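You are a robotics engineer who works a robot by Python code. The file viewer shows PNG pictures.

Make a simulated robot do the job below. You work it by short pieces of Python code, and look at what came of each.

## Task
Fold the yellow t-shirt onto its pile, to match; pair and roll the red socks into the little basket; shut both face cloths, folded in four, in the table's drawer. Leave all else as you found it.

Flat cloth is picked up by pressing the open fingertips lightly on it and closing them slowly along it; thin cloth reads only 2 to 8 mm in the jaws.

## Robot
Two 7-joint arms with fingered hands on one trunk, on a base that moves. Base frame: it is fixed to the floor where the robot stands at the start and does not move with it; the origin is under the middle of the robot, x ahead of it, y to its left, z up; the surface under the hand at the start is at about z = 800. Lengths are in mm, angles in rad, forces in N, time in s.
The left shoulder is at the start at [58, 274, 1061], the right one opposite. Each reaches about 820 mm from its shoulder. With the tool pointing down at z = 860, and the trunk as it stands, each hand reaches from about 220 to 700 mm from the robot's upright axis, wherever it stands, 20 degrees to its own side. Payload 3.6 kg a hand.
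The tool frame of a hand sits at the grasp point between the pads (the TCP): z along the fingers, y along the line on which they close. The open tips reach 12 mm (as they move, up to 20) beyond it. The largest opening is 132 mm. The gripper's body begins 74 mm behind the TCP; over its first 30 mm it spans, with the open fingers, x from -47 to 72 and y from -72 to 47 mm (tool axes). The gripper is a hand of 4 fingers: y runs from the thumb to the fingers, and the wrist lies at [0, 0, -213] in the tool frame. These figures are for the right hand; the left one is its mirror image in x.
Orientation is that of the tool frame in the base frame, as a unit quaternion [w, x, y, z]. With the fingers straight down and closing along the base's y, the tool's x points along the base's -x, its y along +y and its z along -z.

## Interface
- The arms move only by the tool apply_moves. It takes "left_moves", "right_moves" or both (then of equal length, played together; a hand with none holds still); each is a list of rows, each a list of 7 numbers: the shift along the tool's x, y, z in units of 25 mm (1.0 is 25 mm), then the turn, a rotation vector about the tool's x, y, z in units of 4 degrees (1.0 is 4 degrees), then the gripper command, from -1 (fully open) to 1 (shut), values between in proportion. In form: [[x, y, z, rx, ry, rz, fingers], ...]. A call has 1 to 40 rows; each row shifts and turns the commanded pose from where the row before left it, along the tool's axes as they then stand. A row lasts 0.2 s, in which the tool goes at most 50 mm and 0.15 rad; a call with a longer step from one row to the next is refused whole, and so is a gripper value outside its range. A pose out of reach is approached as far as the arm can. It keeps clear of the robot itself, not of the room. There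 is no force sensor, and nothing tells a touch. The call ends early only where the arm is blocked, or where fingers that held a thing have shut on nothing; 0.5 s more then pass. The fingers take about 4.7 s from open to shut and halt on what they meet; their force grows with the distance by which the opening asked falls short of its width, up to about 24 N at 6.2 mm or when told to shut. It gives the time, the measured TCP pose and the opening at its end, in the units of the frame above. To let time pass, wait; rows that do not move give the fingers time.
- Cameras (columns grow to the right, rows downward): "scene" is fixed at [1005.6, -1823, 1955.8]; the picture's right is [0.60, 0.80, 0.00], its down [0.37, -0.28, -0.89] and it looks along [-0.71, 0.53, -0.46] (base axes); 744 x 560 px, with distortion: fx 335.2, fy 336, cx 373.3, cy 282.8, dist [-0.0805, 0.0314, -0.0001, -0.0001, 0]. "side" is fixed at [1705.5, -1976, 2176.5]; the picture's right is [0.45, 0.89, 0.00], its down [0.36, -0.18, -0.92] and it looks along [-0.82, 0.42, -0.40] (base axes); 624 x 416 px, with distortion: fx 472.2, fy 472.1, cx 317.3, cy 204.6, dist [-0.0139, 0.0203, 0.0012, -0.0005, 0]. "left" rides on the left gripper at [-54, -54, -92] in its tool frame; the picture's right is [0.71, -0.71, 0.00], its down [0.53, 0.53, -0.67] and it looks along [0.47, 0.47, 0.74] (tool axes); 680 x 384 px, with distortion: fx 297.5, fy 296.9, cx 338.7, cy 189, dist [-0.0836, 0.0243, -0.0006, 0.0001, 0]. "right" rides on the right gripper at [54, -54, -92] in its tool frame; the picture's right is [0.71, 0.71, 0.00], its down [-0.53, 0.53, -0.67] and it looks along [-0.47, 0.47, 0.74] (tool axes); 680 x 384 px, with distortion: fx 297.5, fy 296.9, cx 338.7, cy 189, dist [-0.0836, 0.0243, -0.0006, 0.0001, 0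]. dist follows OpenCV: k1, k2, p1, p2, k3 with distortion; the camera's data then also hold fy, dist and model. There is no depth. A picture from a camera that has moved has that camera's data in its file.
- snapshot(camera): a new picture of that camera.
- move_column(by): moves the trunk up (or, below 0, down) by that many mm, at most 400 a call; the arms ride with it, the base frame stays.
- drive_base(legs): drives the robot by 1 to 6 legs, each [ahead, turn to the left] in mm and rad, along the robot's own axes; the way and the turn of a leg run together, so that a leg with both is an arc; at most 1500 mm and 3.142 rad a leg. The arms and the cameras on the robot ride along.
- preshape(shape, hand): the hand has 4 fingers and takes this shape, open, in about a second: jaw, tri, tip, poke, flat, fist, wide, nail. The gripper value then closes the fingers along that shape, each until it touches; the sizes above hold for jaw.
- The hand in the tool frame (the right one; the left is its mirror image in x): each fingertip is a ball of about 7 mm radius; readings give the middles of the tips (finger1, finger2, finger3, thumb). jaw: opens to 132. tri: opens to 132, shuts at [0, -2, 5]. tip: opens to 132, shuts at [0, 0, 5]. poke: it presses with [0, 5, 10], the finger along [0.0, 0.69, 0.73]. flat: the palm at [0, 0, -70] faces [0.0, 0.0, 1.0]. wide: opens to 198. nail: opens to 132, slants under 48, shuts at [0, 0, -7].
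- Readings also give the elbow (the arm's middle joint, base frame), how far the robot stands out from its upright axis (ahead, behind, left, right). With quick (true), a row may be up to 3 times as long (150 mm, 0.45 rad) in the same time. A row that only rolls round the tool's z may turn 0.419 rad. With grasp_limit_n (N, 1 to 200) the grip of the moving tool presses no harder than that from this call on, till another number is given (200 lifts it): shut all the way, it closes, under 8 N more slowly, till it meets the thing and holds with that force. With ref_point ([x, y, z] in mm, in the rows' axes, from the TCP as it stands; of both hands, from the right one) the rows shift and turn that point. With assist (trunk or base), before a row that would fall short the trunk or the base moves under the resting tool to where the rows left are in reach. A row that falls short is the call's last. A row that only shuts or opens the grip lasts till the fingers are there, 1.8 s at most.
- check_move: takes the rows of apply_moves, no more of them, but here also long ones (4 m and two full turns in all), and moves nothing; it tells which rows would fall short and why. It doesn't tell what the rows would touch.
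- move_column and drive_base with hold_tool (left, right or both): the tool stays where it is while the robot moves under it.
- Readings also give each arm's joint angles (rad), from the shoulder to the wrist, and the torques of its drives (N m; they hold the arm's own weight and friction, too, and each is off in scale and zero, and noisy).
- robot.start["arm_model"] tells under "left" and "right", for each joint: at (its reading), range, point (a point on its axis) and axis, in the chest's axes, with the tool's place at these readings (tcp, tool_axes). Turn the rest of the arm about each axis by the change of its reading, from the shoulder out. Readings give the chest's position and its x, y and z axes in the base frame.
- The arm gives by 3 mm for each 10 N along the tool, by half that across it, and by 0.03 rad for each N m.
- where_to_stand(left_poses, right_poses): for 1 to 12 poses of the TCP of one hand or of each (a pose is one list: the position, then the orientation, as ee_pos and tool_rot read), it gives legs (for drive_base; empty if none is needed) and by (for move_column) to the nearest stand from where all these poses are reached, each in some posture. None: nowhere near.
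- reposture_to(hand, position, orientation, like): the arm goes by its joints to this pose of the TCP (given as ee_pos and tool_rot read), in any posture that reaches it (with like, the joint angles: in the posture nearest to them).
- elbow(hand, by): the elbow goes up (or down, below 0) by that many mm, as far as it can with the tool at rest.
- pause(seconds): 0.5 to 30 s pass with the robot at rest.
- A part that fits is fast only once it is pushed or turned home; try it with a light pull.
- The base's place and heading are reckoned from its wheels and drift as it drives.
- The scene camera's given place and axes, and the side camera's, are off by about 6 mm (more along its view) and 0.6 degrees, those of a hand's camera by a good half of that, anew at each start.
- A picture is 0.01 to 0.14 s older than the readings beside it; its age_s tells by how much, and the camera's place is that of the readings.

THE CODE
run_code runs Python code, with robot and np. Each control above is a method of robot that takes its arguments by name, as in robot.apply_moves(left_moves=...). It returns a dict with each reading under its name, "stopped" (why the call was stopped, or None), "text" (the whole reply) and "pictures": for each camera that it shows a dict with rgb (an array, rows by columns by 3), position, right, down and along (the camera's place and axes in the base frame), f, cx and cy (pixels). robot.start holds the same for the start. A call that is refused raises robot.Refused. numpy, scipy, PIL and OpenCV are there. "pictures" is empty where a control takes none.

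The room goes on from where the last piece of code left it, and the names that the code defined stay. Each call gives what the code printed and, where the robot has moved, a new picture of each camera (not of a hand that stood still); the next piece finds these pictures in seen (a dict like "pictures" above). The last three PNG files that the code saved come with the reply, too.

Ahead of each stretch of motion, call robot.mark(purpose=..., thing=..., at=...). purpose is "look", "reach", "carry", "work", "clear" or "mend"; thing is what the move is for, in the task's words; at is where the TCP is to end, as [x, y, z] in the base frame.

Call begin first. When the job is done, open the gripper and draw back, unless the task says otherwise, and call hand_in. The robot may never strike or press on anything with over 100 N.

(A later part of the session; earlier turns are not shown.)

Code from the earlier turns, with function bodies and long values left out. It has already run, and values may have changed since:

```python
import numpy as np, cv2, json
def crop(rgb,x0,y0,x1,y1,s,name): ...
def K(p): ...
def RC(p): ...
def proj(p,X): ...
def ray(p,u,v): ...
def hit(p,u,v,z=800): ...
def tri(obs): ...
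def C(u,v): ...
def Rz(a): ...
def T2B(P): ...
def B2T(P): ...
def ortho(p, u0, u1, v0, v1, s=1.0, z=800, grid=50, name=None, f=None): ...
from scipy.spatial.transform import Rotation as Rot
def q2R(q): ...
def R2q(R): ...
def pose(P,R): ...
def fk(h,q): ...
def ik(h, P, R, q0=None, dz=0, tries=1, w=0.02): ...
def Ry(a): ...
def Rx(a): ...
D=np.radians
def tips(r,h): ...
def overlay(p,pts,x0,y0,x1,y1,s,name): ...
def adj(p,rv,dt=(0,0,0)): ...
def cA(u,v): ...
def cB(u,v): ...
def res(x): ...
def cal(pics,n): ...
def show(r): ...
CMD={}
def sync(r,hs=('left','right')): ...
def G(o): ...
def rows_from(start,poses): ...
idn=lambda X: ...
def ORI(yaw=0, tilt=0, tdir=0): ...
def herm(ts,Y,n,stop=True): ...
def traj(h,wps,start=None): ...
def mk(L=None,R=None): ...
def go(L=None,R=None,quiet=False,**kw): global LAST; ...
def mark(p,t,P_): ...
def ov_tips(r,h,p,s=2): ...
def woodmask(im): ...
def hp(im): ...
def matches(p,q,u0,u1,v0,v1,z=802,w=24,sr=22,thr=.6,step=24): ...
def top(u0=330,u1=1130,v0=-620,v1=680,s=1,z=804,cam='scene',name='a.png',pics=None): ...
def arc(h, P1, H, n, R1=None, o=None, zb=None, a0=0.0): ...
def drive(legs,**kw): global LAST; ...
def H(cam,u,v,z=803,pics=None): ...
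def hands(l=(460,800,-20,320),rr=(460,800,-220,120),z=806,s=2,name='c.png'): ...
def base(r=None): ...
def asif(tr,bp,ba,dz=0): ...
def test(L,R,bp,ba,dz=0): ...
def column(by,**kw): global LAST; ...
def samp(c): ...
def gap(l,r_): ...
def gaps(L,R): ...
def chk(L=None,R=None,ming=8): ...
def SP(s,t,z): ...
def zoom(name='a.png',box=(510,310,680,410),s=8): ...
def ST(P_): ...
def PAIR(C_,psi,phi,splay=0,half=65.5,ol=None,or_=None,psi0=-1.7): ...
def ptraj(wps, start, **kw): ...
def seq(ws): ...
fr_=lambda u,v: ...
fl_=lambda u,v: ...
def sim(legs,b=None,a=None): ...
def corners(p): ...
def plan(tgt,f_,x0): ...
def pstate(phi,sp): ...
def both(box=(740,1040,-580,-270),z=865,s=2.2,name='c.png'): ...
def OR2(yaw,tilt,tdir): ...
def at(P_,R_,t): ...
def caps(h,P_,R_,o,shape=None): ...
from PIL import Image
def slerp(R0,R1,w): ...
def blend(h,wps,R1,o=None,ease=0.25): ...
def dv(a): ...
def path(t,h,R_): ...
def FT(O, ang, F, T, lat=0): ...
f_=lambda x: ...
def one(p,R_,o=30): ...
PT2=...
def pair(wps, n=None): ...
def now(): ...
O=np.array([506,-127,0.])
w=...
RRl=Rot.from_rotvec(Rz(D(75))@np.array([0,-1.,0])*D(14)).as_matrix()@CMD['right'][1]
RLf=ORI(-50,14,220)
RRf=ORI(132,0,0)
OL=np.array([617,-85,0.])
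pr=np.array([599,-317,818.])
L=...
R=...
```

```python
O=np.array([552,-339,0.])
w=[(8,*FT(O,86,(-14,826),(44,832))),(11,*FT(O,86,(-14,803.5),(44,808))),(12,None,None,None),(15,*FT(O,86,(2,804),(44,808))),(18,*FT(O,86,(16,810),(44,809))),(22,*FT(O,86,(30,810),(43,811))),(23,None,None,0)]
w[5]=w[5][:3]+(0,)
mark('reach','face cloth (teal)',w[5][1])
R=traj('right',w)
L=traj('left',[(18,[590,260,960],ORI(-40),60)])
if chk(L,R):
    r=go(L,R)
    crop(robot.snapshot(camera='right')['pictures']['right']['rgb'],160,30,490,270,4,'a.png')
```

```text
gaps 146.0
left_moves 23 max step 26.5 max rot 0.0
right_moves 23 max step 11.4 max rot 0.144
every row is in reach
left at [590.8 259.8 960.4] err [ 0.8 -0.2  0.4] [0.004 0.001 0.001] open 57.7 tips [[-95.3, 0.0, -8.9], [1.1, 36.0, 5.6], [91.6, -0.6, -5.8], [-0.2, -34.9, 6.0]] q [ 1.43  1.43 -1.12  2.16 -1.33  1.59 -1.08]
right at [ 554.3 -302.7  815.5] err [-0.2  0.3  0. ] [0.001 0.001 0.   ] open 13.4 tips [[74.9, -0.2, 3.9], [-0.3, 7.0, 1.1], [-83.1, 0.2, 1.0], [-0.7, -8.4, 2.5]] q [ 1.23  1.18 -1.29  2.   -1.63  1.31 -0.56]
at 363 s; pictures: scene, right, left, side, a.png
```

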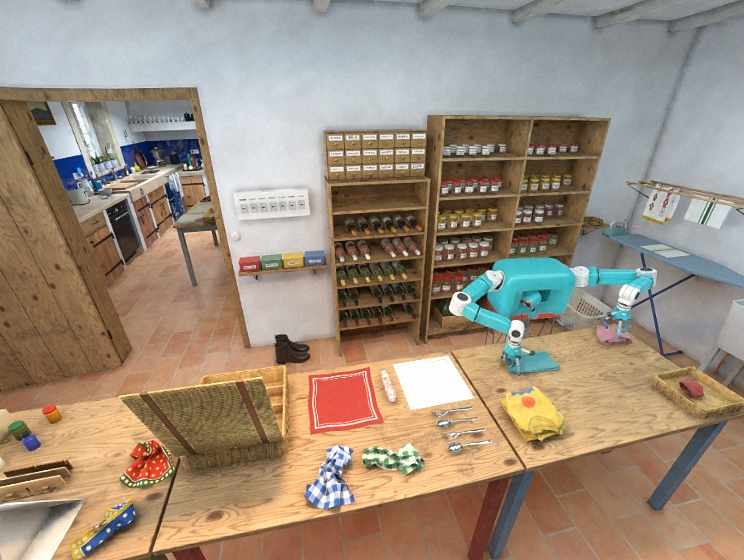

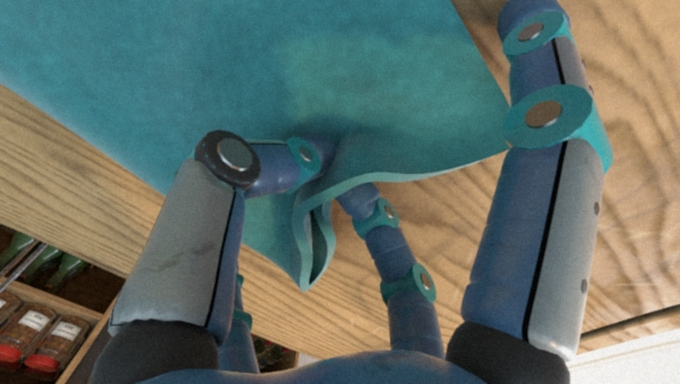

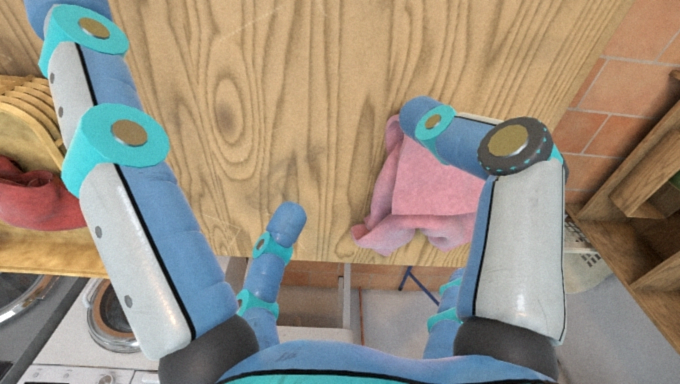

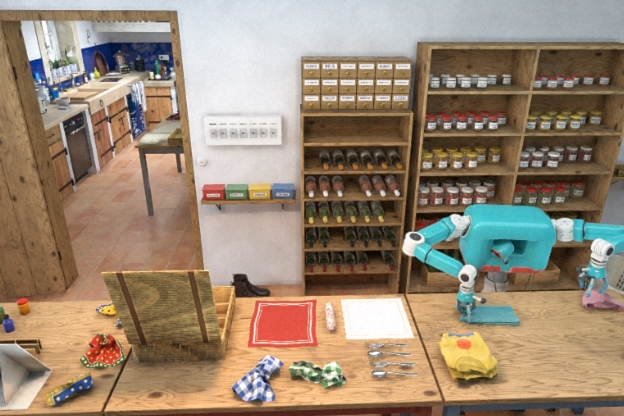

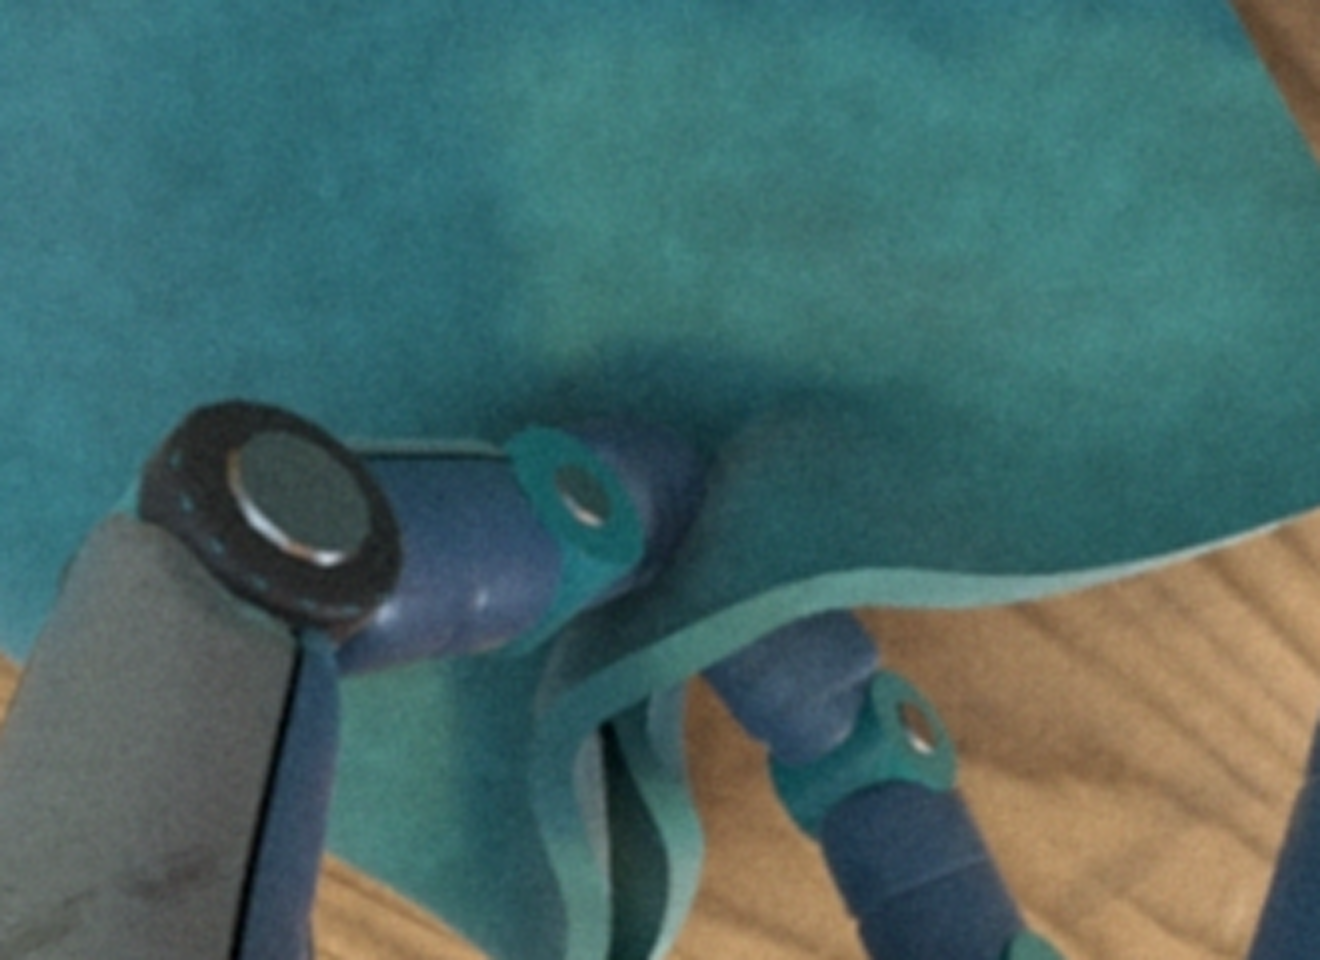

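```python
mark('work','face cloth (teal)',[545,-230,830])
R=traj('right',[(4,[553,-312,846]),(12,[540,-425,862],ORI(177,4,87))])
if chk(None,R):
    r=go(None,R)
    top(380,700,-520,-120,2.6,808,name='b.png')
    zoom('a.png',(440,300,580,400),8)
```

```text
gaps 416.0
right_moves 12 max step 20.4 max rot 0.003
every row is in reach
right at [ 540.2 -425.4  862. ] err [ 0.2 -0.4 -0. ] [-0.002  0.002 -0.003] open 13.4 tips [[74.9, -0.2, 3.9], [-0.3, 7.0, 1.1], [-83.1, 0.2, 1.0], [-0.7, -8.4, 2.5]] q [ 1.18  1.49 -1.22  1.94 -1.46  1.33 -0.95]
at 366 s; pictures: scene, right, side, b.png, a.png
```

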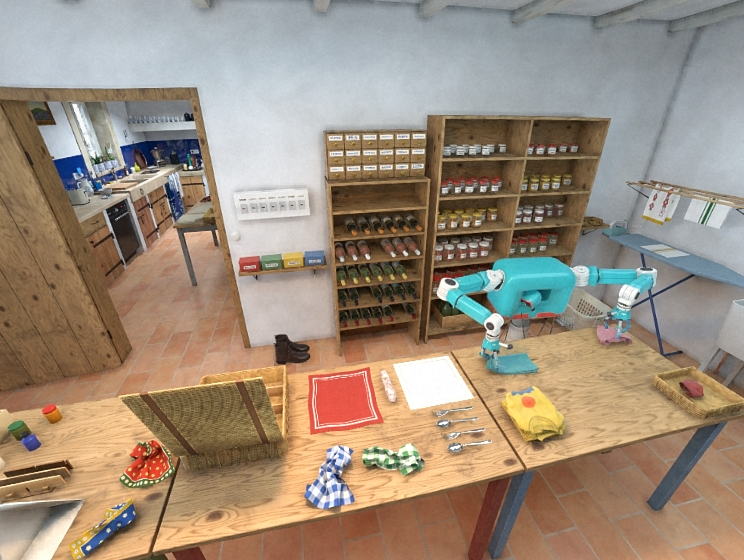

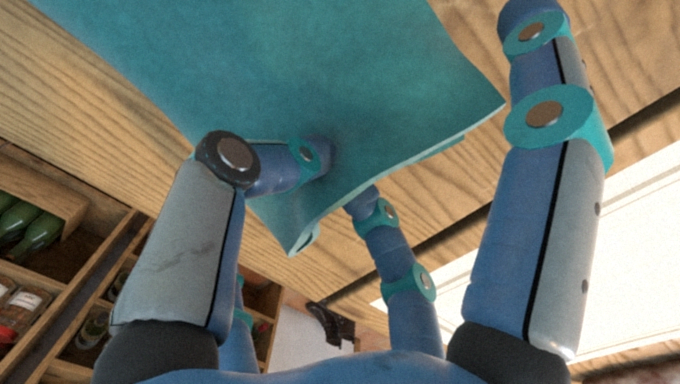

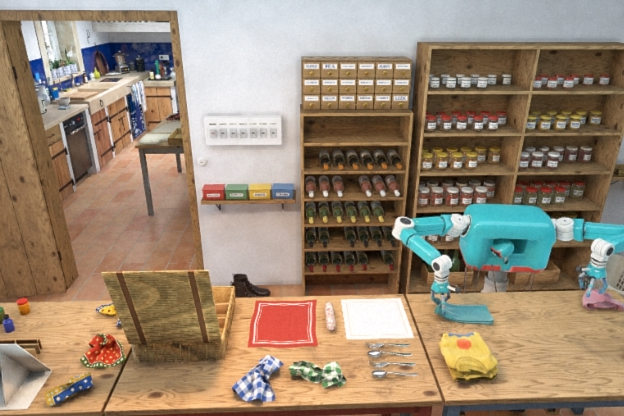

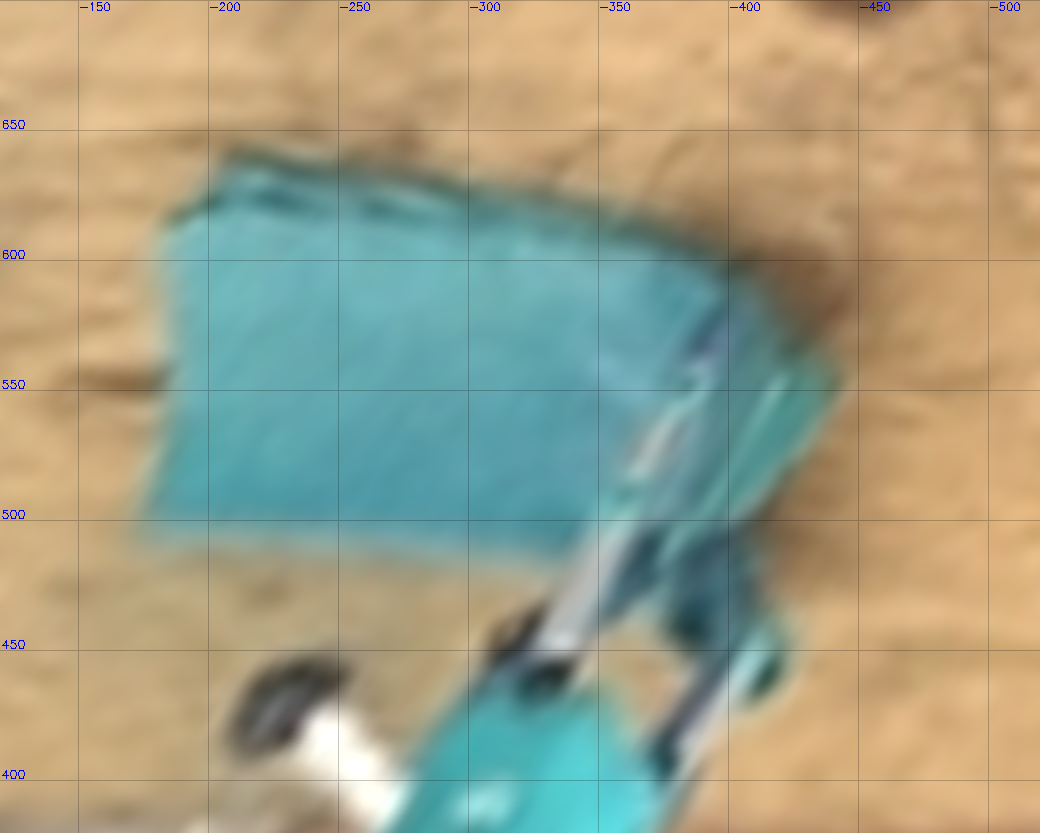

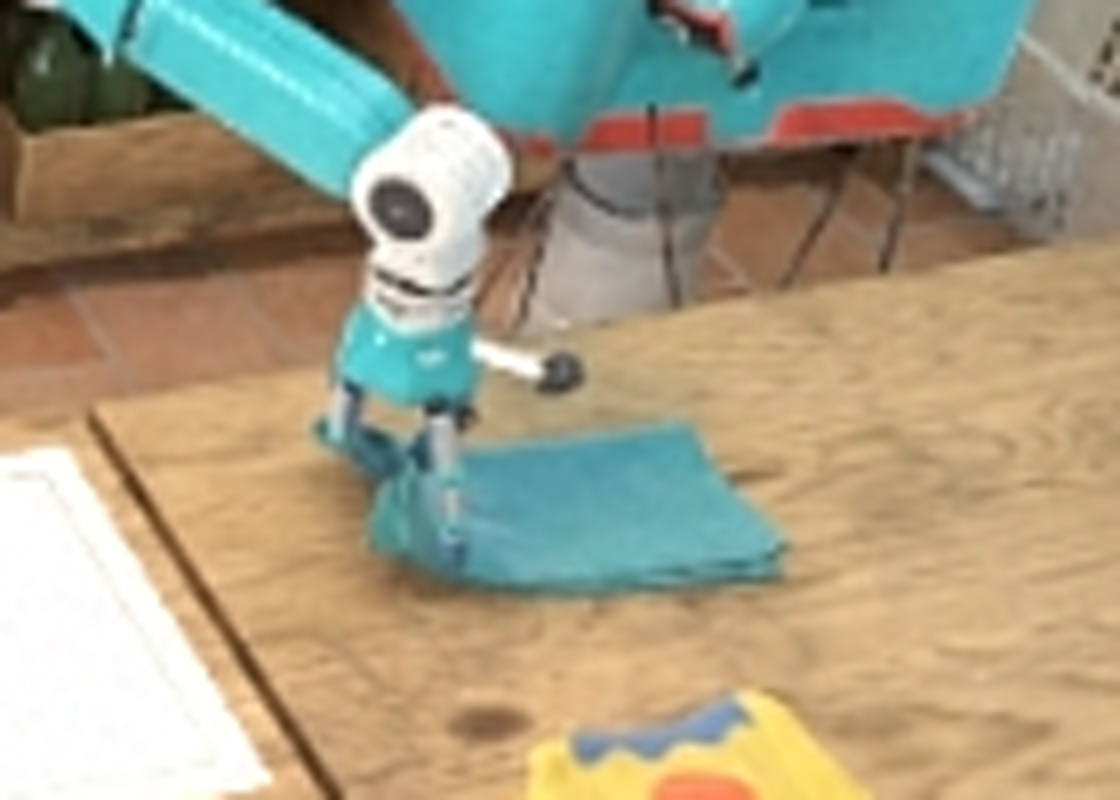

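```python
mark('work','face cloth (teal)',[552,-214,830])
R=traj('right',[(5,[541,-378,898],ORI(176,8,266)),(10,[546,-305,903],ORI(175,22,265)),(15,[550,-242,868],ORI(175,32,265)),(19,[552,-218,838],ORI(175,34,265))])
if chk(None,R):
    r=go(None,R)
    top(420,700,-420,-100,3,812,name='b.png')
    zoom('a.png',(460,310,580,395),9)
```

```text
gaps 215.0
right_moves 19 max step 16.0 max rot 0.056
every row is in reach
right at [ 552.2 -218.3  837.8] err [ 0.2 -0.3 -0.2] [ 0.001 -0.004 -0.001] open 12.9 tips [[74.9, -0.2, 3.9], [0.0, 8.1, 1.5], [-83.1, 0.2, 1.0], [-0.6, -8.8, 2.7]] q [ 1.66  0.56 -1.7   1.8  -1.6   1.74 -0.06]
at 370 s; pictures: scene, right, side, b.png, a.png
```

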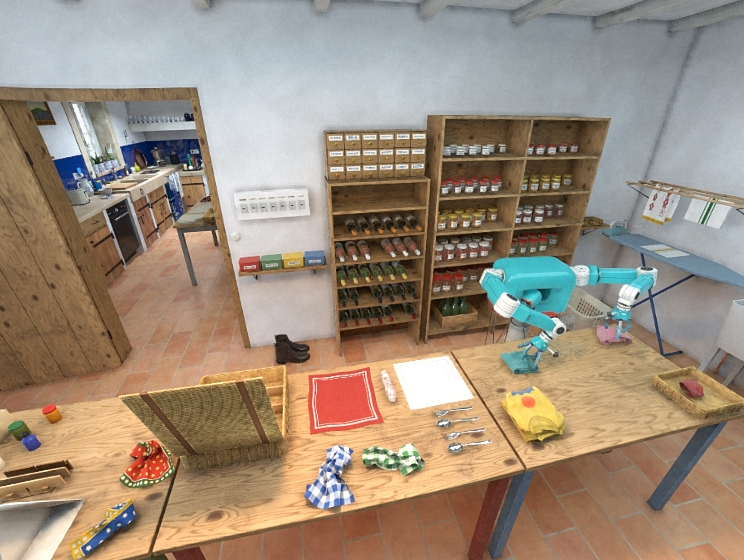

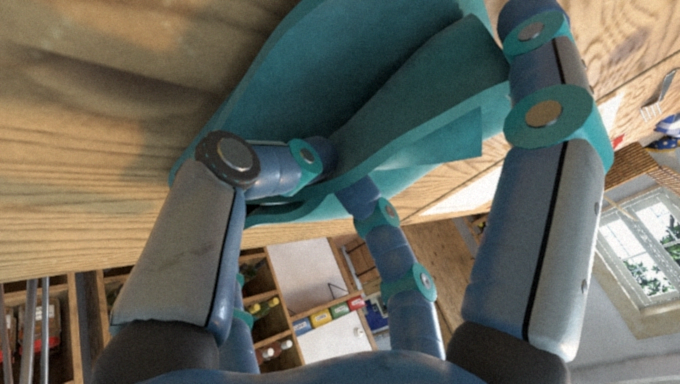

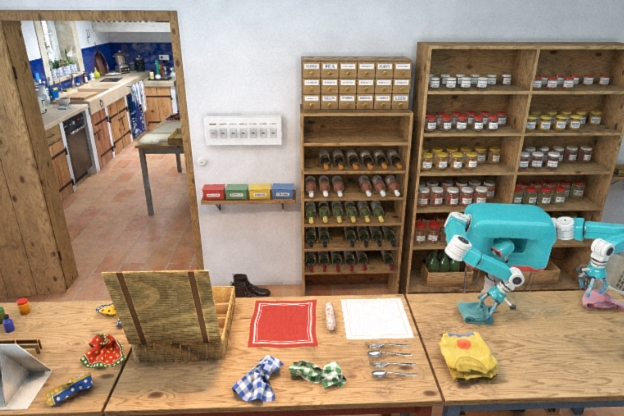

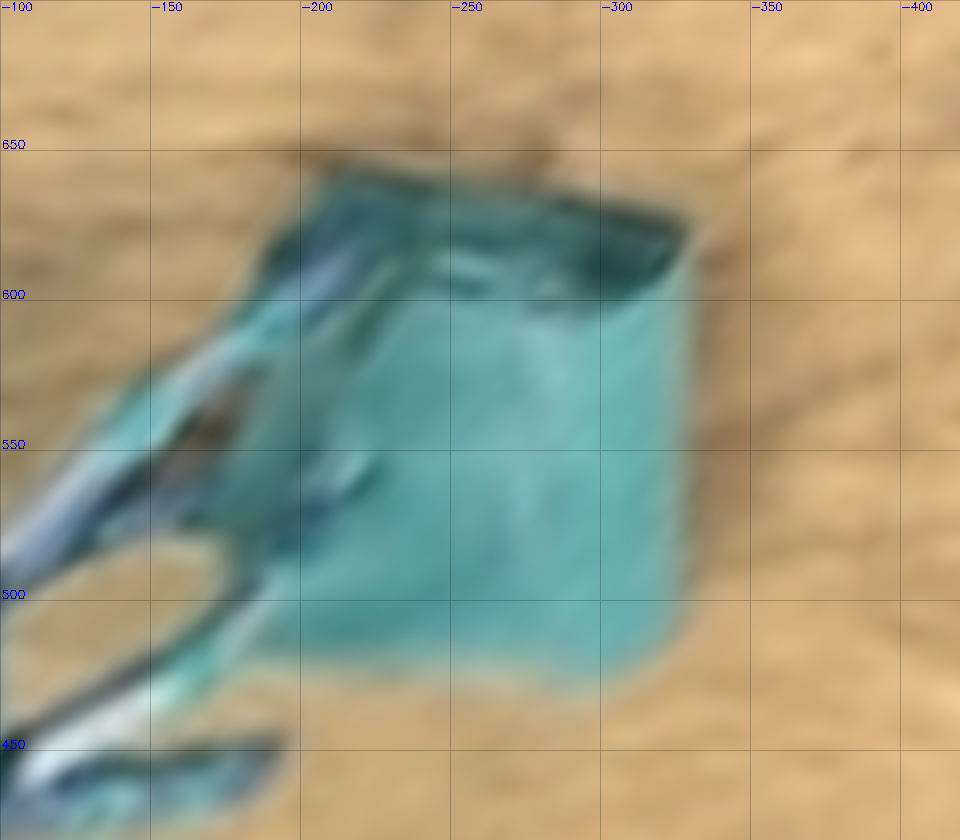

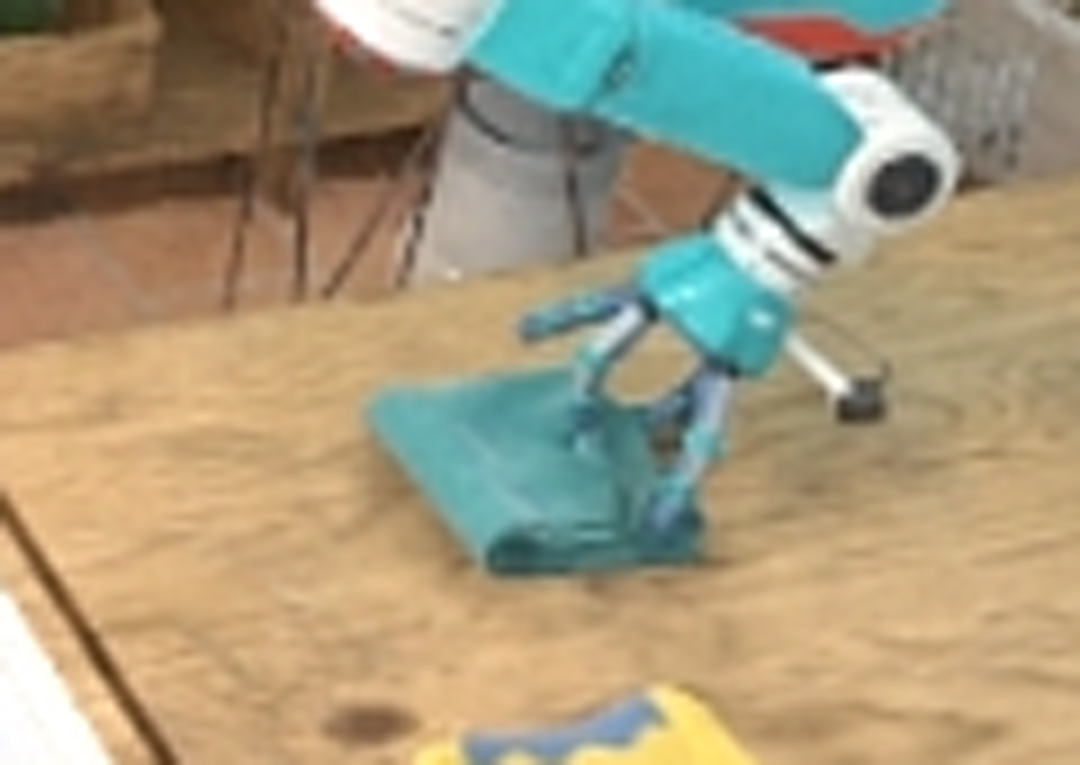

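```python
O=np.array([553,-210,0.])
w=[(3,[553,-210,829],None,0),(10,*FT(O,85,(-6,826),(42,822))),(14,*FT(O,85,(16,822),(62,830))),(16,*FT(O,85,(17,840),(64,848))),(22,[560,-230,915],ORI(170),40)]
mark('clear','face cloth (teal)',w[-1][1])
R=traj('right',w)
if chk(None,R):
    r=go(None,R)
    top(420,700,-420,-100,3,818,name='b.png')
    zoom('a.png',(460,310,580,395),9)
    ortho(robot.snapshot(camera='right')['pictures']['right'],440,680,-380,-120,3.5,z=820,name='c.png')
```

```text
gaps 209.0
right_moves 22 max step 20.4 max rot 0.097
every row is in reach
right at [ 560.1 -230.3  915.4] err [ 0.1 -0.3  0.4] [0.006 0.001 0.001] open 38.1 tips [[96.1, 0.1, -9.1], [-0.4, 25.9, 5.8], [-95.9, -0.4, -8.4], [0.2, -26.6, 5.5]] q [ 1.6   1.04 -1.4   2.01 -1.43  1.43 -0.25]
at 375 s; pictures: scene, right, side, b.png, a.png, c.png
```

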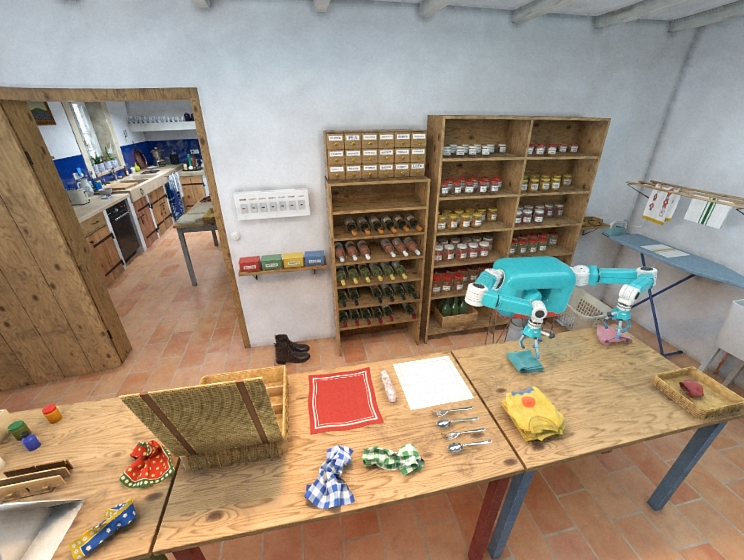

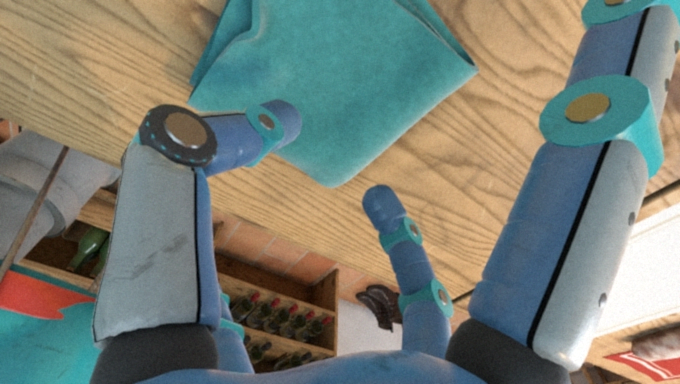

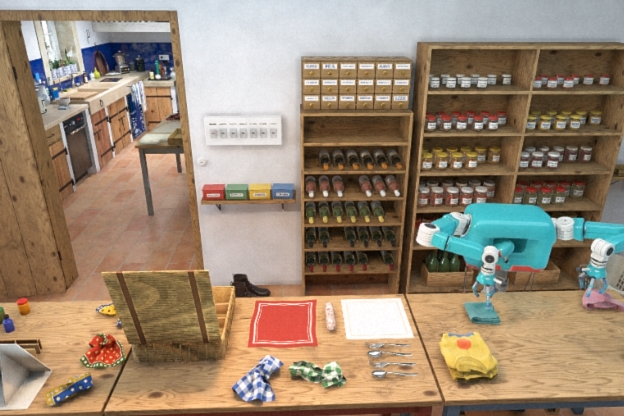

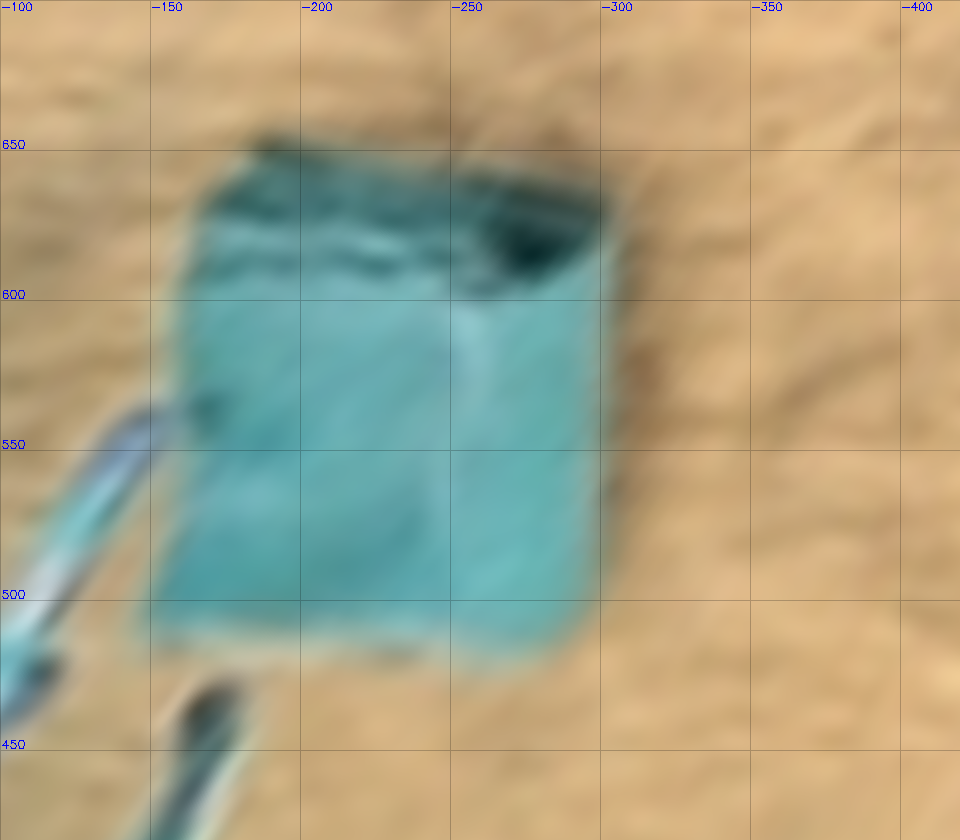

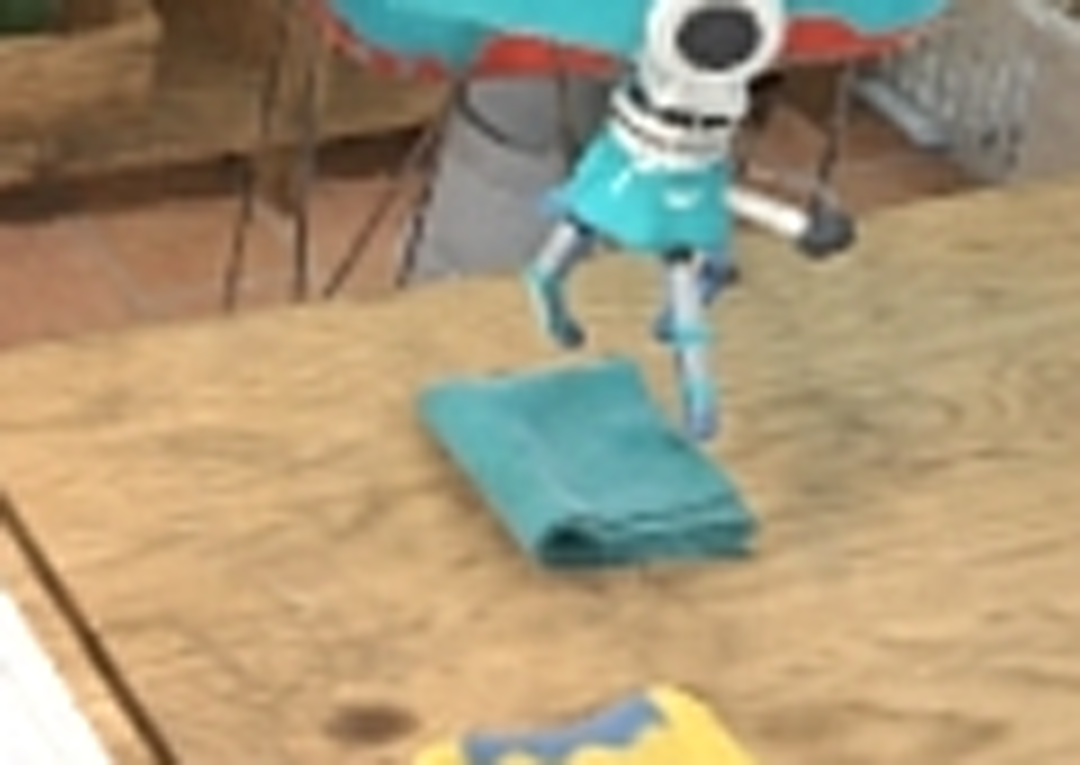

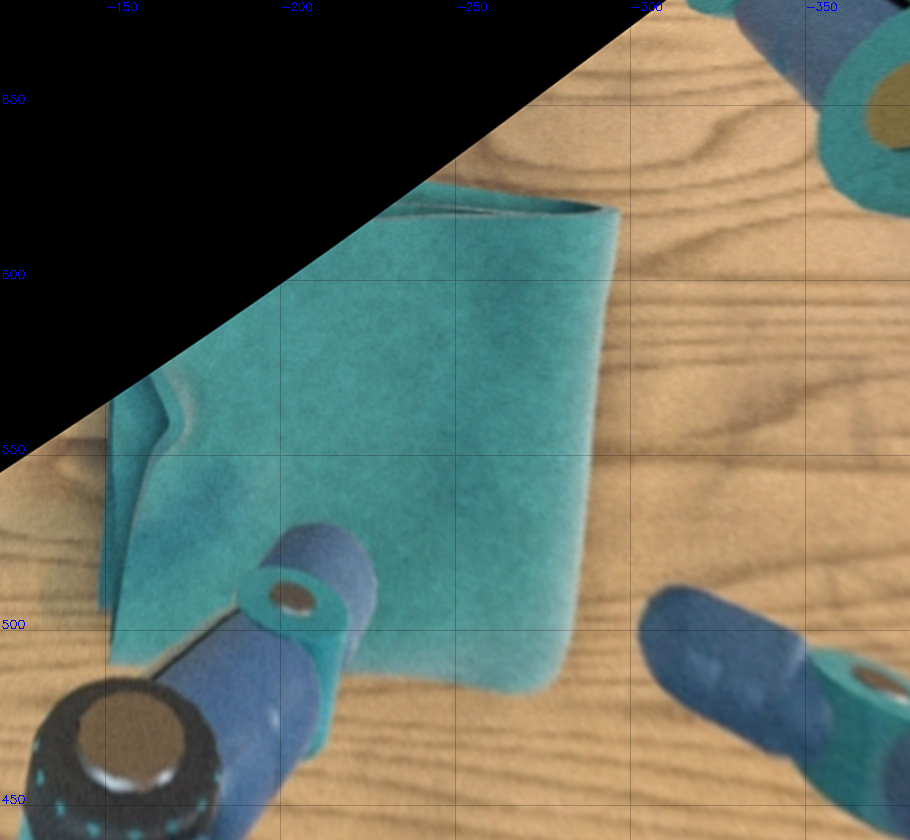

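```python
PP1=robot.snapshot(camera='left')['pictures']['left']
crop(PP1['rgb'],330,80,530,280,5.5,'a.png')
ortho(PP1,340,620,260,560,3.4,z=815,name='c.png')
s=robot.snapshot(camera='scene')['pictures']['scene']['rgb'];s2=robot.snapshot(camera='side')['pictures']['side']['rgb']
i1=Image.fromarray(s[315:355,590:645]).resize((880,640),Image.LANCZOS);i2=Image.fromarray(s2[280:320,569:624]).resize((880,640),Image.LANCZOS)
Image.fromarray(np.vstack([np.array(i1),np.array(i2)])).save('b.png')
```

```text
at 375 s; pictures: a.png, c.png, b.png
```

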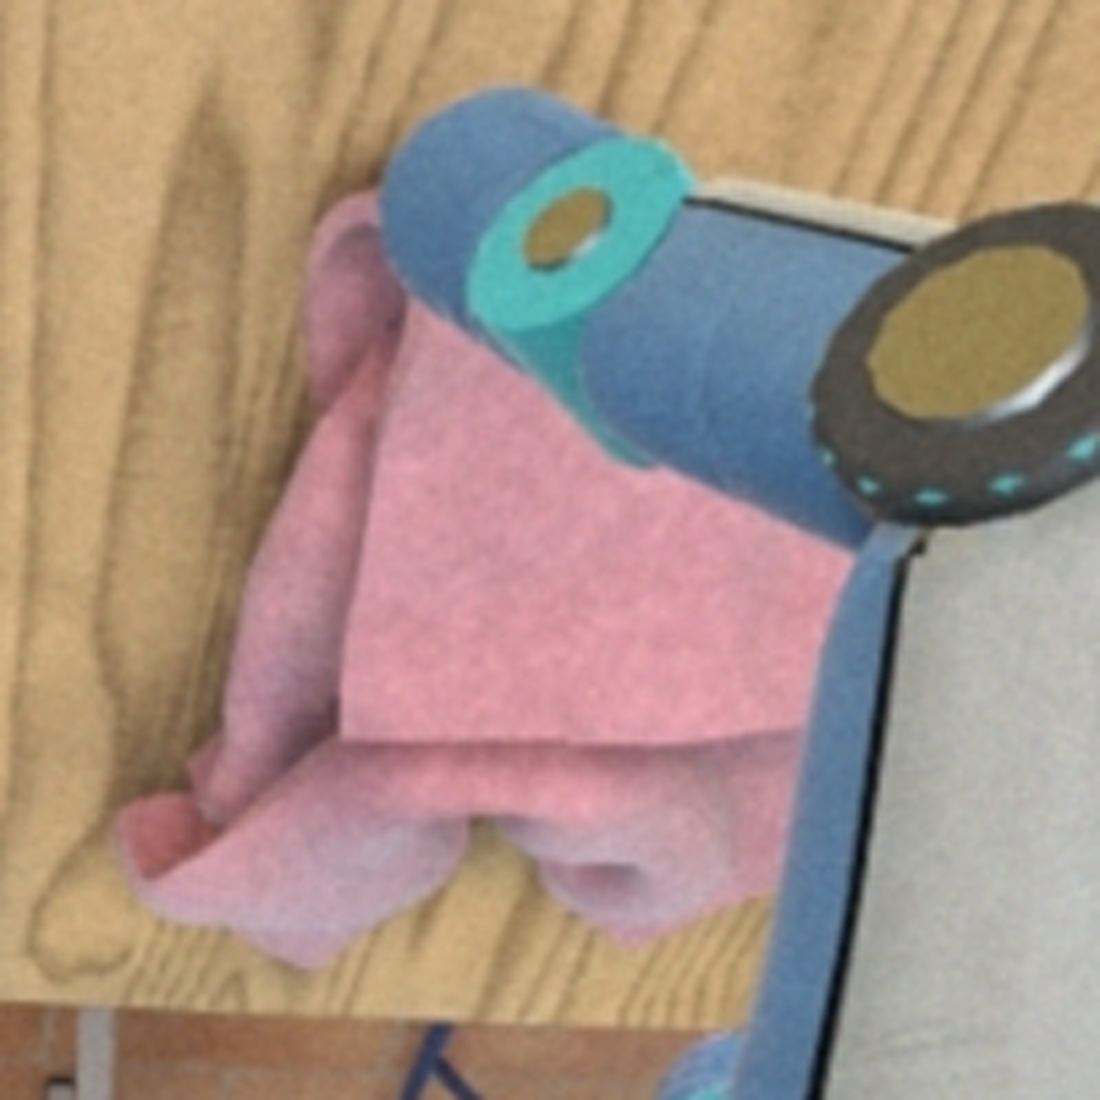

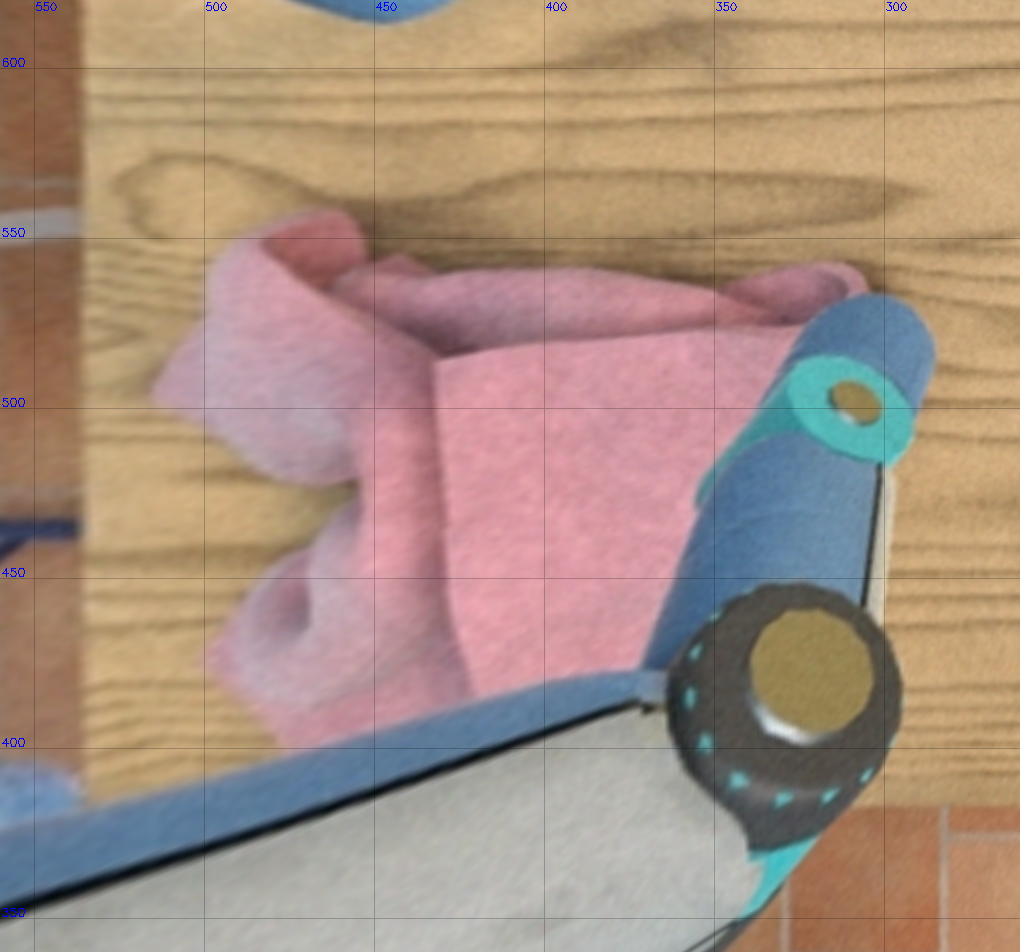

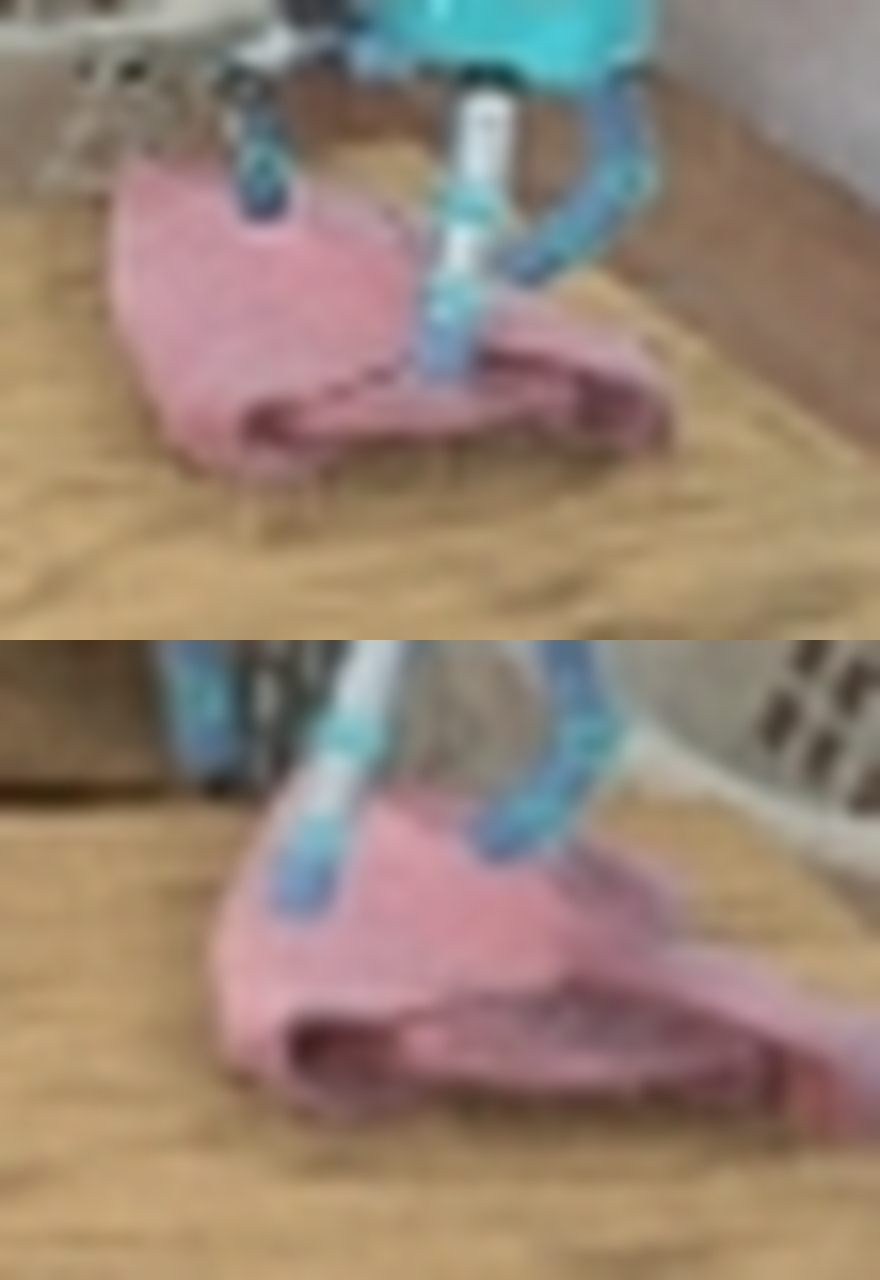

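```python
pics={c:robot.snapshot(camera=c)['pictures'][c] for c in ('scene','side')}
ps=cal(pics,'scene');pd=cal(pics,'side')
for o in ([(PP1,392.2,214.2),(pd,604.9,301.6)],[(PP1,392.2,214.2),(ps,618.8,335.6)]):
    X,e=tri(o);print(B2T(X).round(0),np.round(e,1))
for z in (825,835,845,855):print(z,B2T(hit(PP1,392.2,214.2,z)).round(0),B2T(hit(PP1,404,136,z)).round(0),B2T(hit(PP1,475,213,z)).round(0),'|',B2T(hit(pd,604.9,301.6,z)).round(0),B2T(hit(ps,618.8,335.6,z)).round(0))
print(B2T(PP1['position']))
crop(PT2['rgb'],0,30,270,270,4.5,'a.png');print(B2T(PT2['position']))
```

```text
[519. 411. 828.] [5.4 5.4]
[516. 427. 822.] [1.7 1.7]
825 [516. 422. 825.] [527. 320. 825.] [422. 413. 825.] | [519. 406. 825.] [518. 426. 825.]
835 [520. 412. 835.] [530. 314. 835.] [430. 403. 835.] | [533. 395. 835.] [528. 411. 835.]
845 [523. 401. 845.] [533. 308. 845.] [437. 392. 845.] | [546. 384. 845.] [539. 396. 845.]
855 [527. 391. 855.] [536. 302. 855.] [445. 382. 855.] | [560. 373. 855.] [549. 381. 855.]
[ 597.45498153  183.50551776 1052.8       ]
[733.87326354 404.00808539 998.4       ]
at 375 s; pictures: a.png
```

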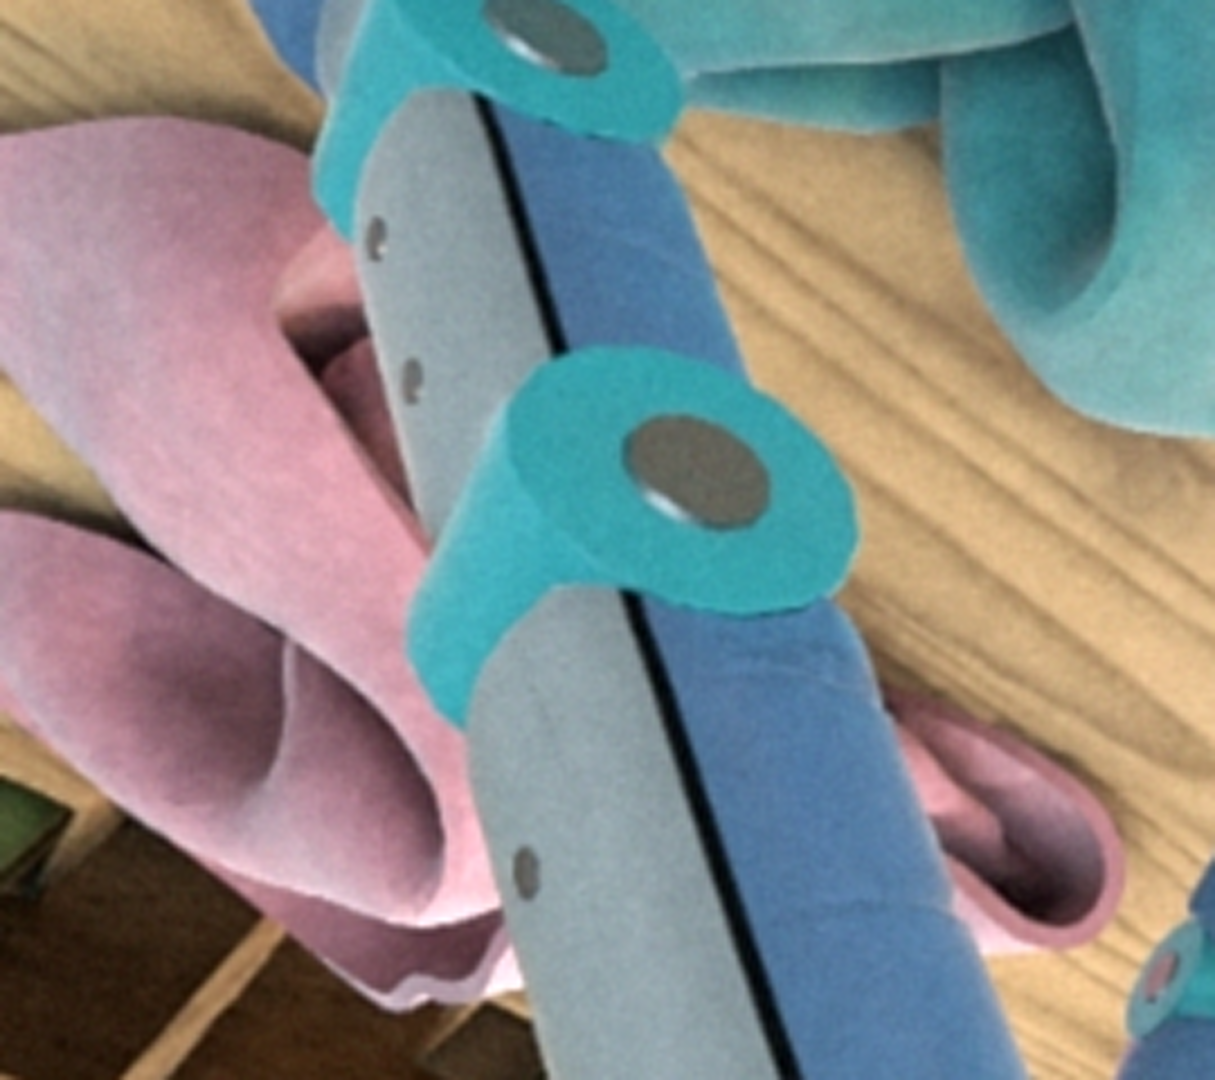

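```python
O=np.array([524,507,0.])
w=[(11,*FT(O,243,(-14,880),(40,884)))]
mark('reach','face cloth (pink)',FT(O,243,(28,810),(40,810))[0])
L=traj('left',[(5,[560,400,940],None,50)]+w)
if chk(L,None):
    r=go(L,None)
    p=robot.snapshot(camera='left')['pictures']['left'];PP2=p
    ortho(p,400,620,380,580,4.5,z=808,name='c.png');crop(p['rgb'],160,0,520,260,3.6,'a.png')
```

```text
gaps 336.0
left_moves 11 max step 37.6 max rot 0.057
every row is in reach
left at [518.7 495.  887.6] err [ 0.4 -0.8  0.6] [ 0.003 -0.006 -0.003] open 39.5 tips [[-95.3, 0.0, -8.9], [-0.2, 27.2, 4.5], [95.0, -0.3, -8.0], [0.6, -27.0, 5.7]] q [ 1.02  2.13 -1.32  2.11 -1.23  1.13 -1.75]
at 377 s; pictures: scene, left, side, c.png, a.png
```

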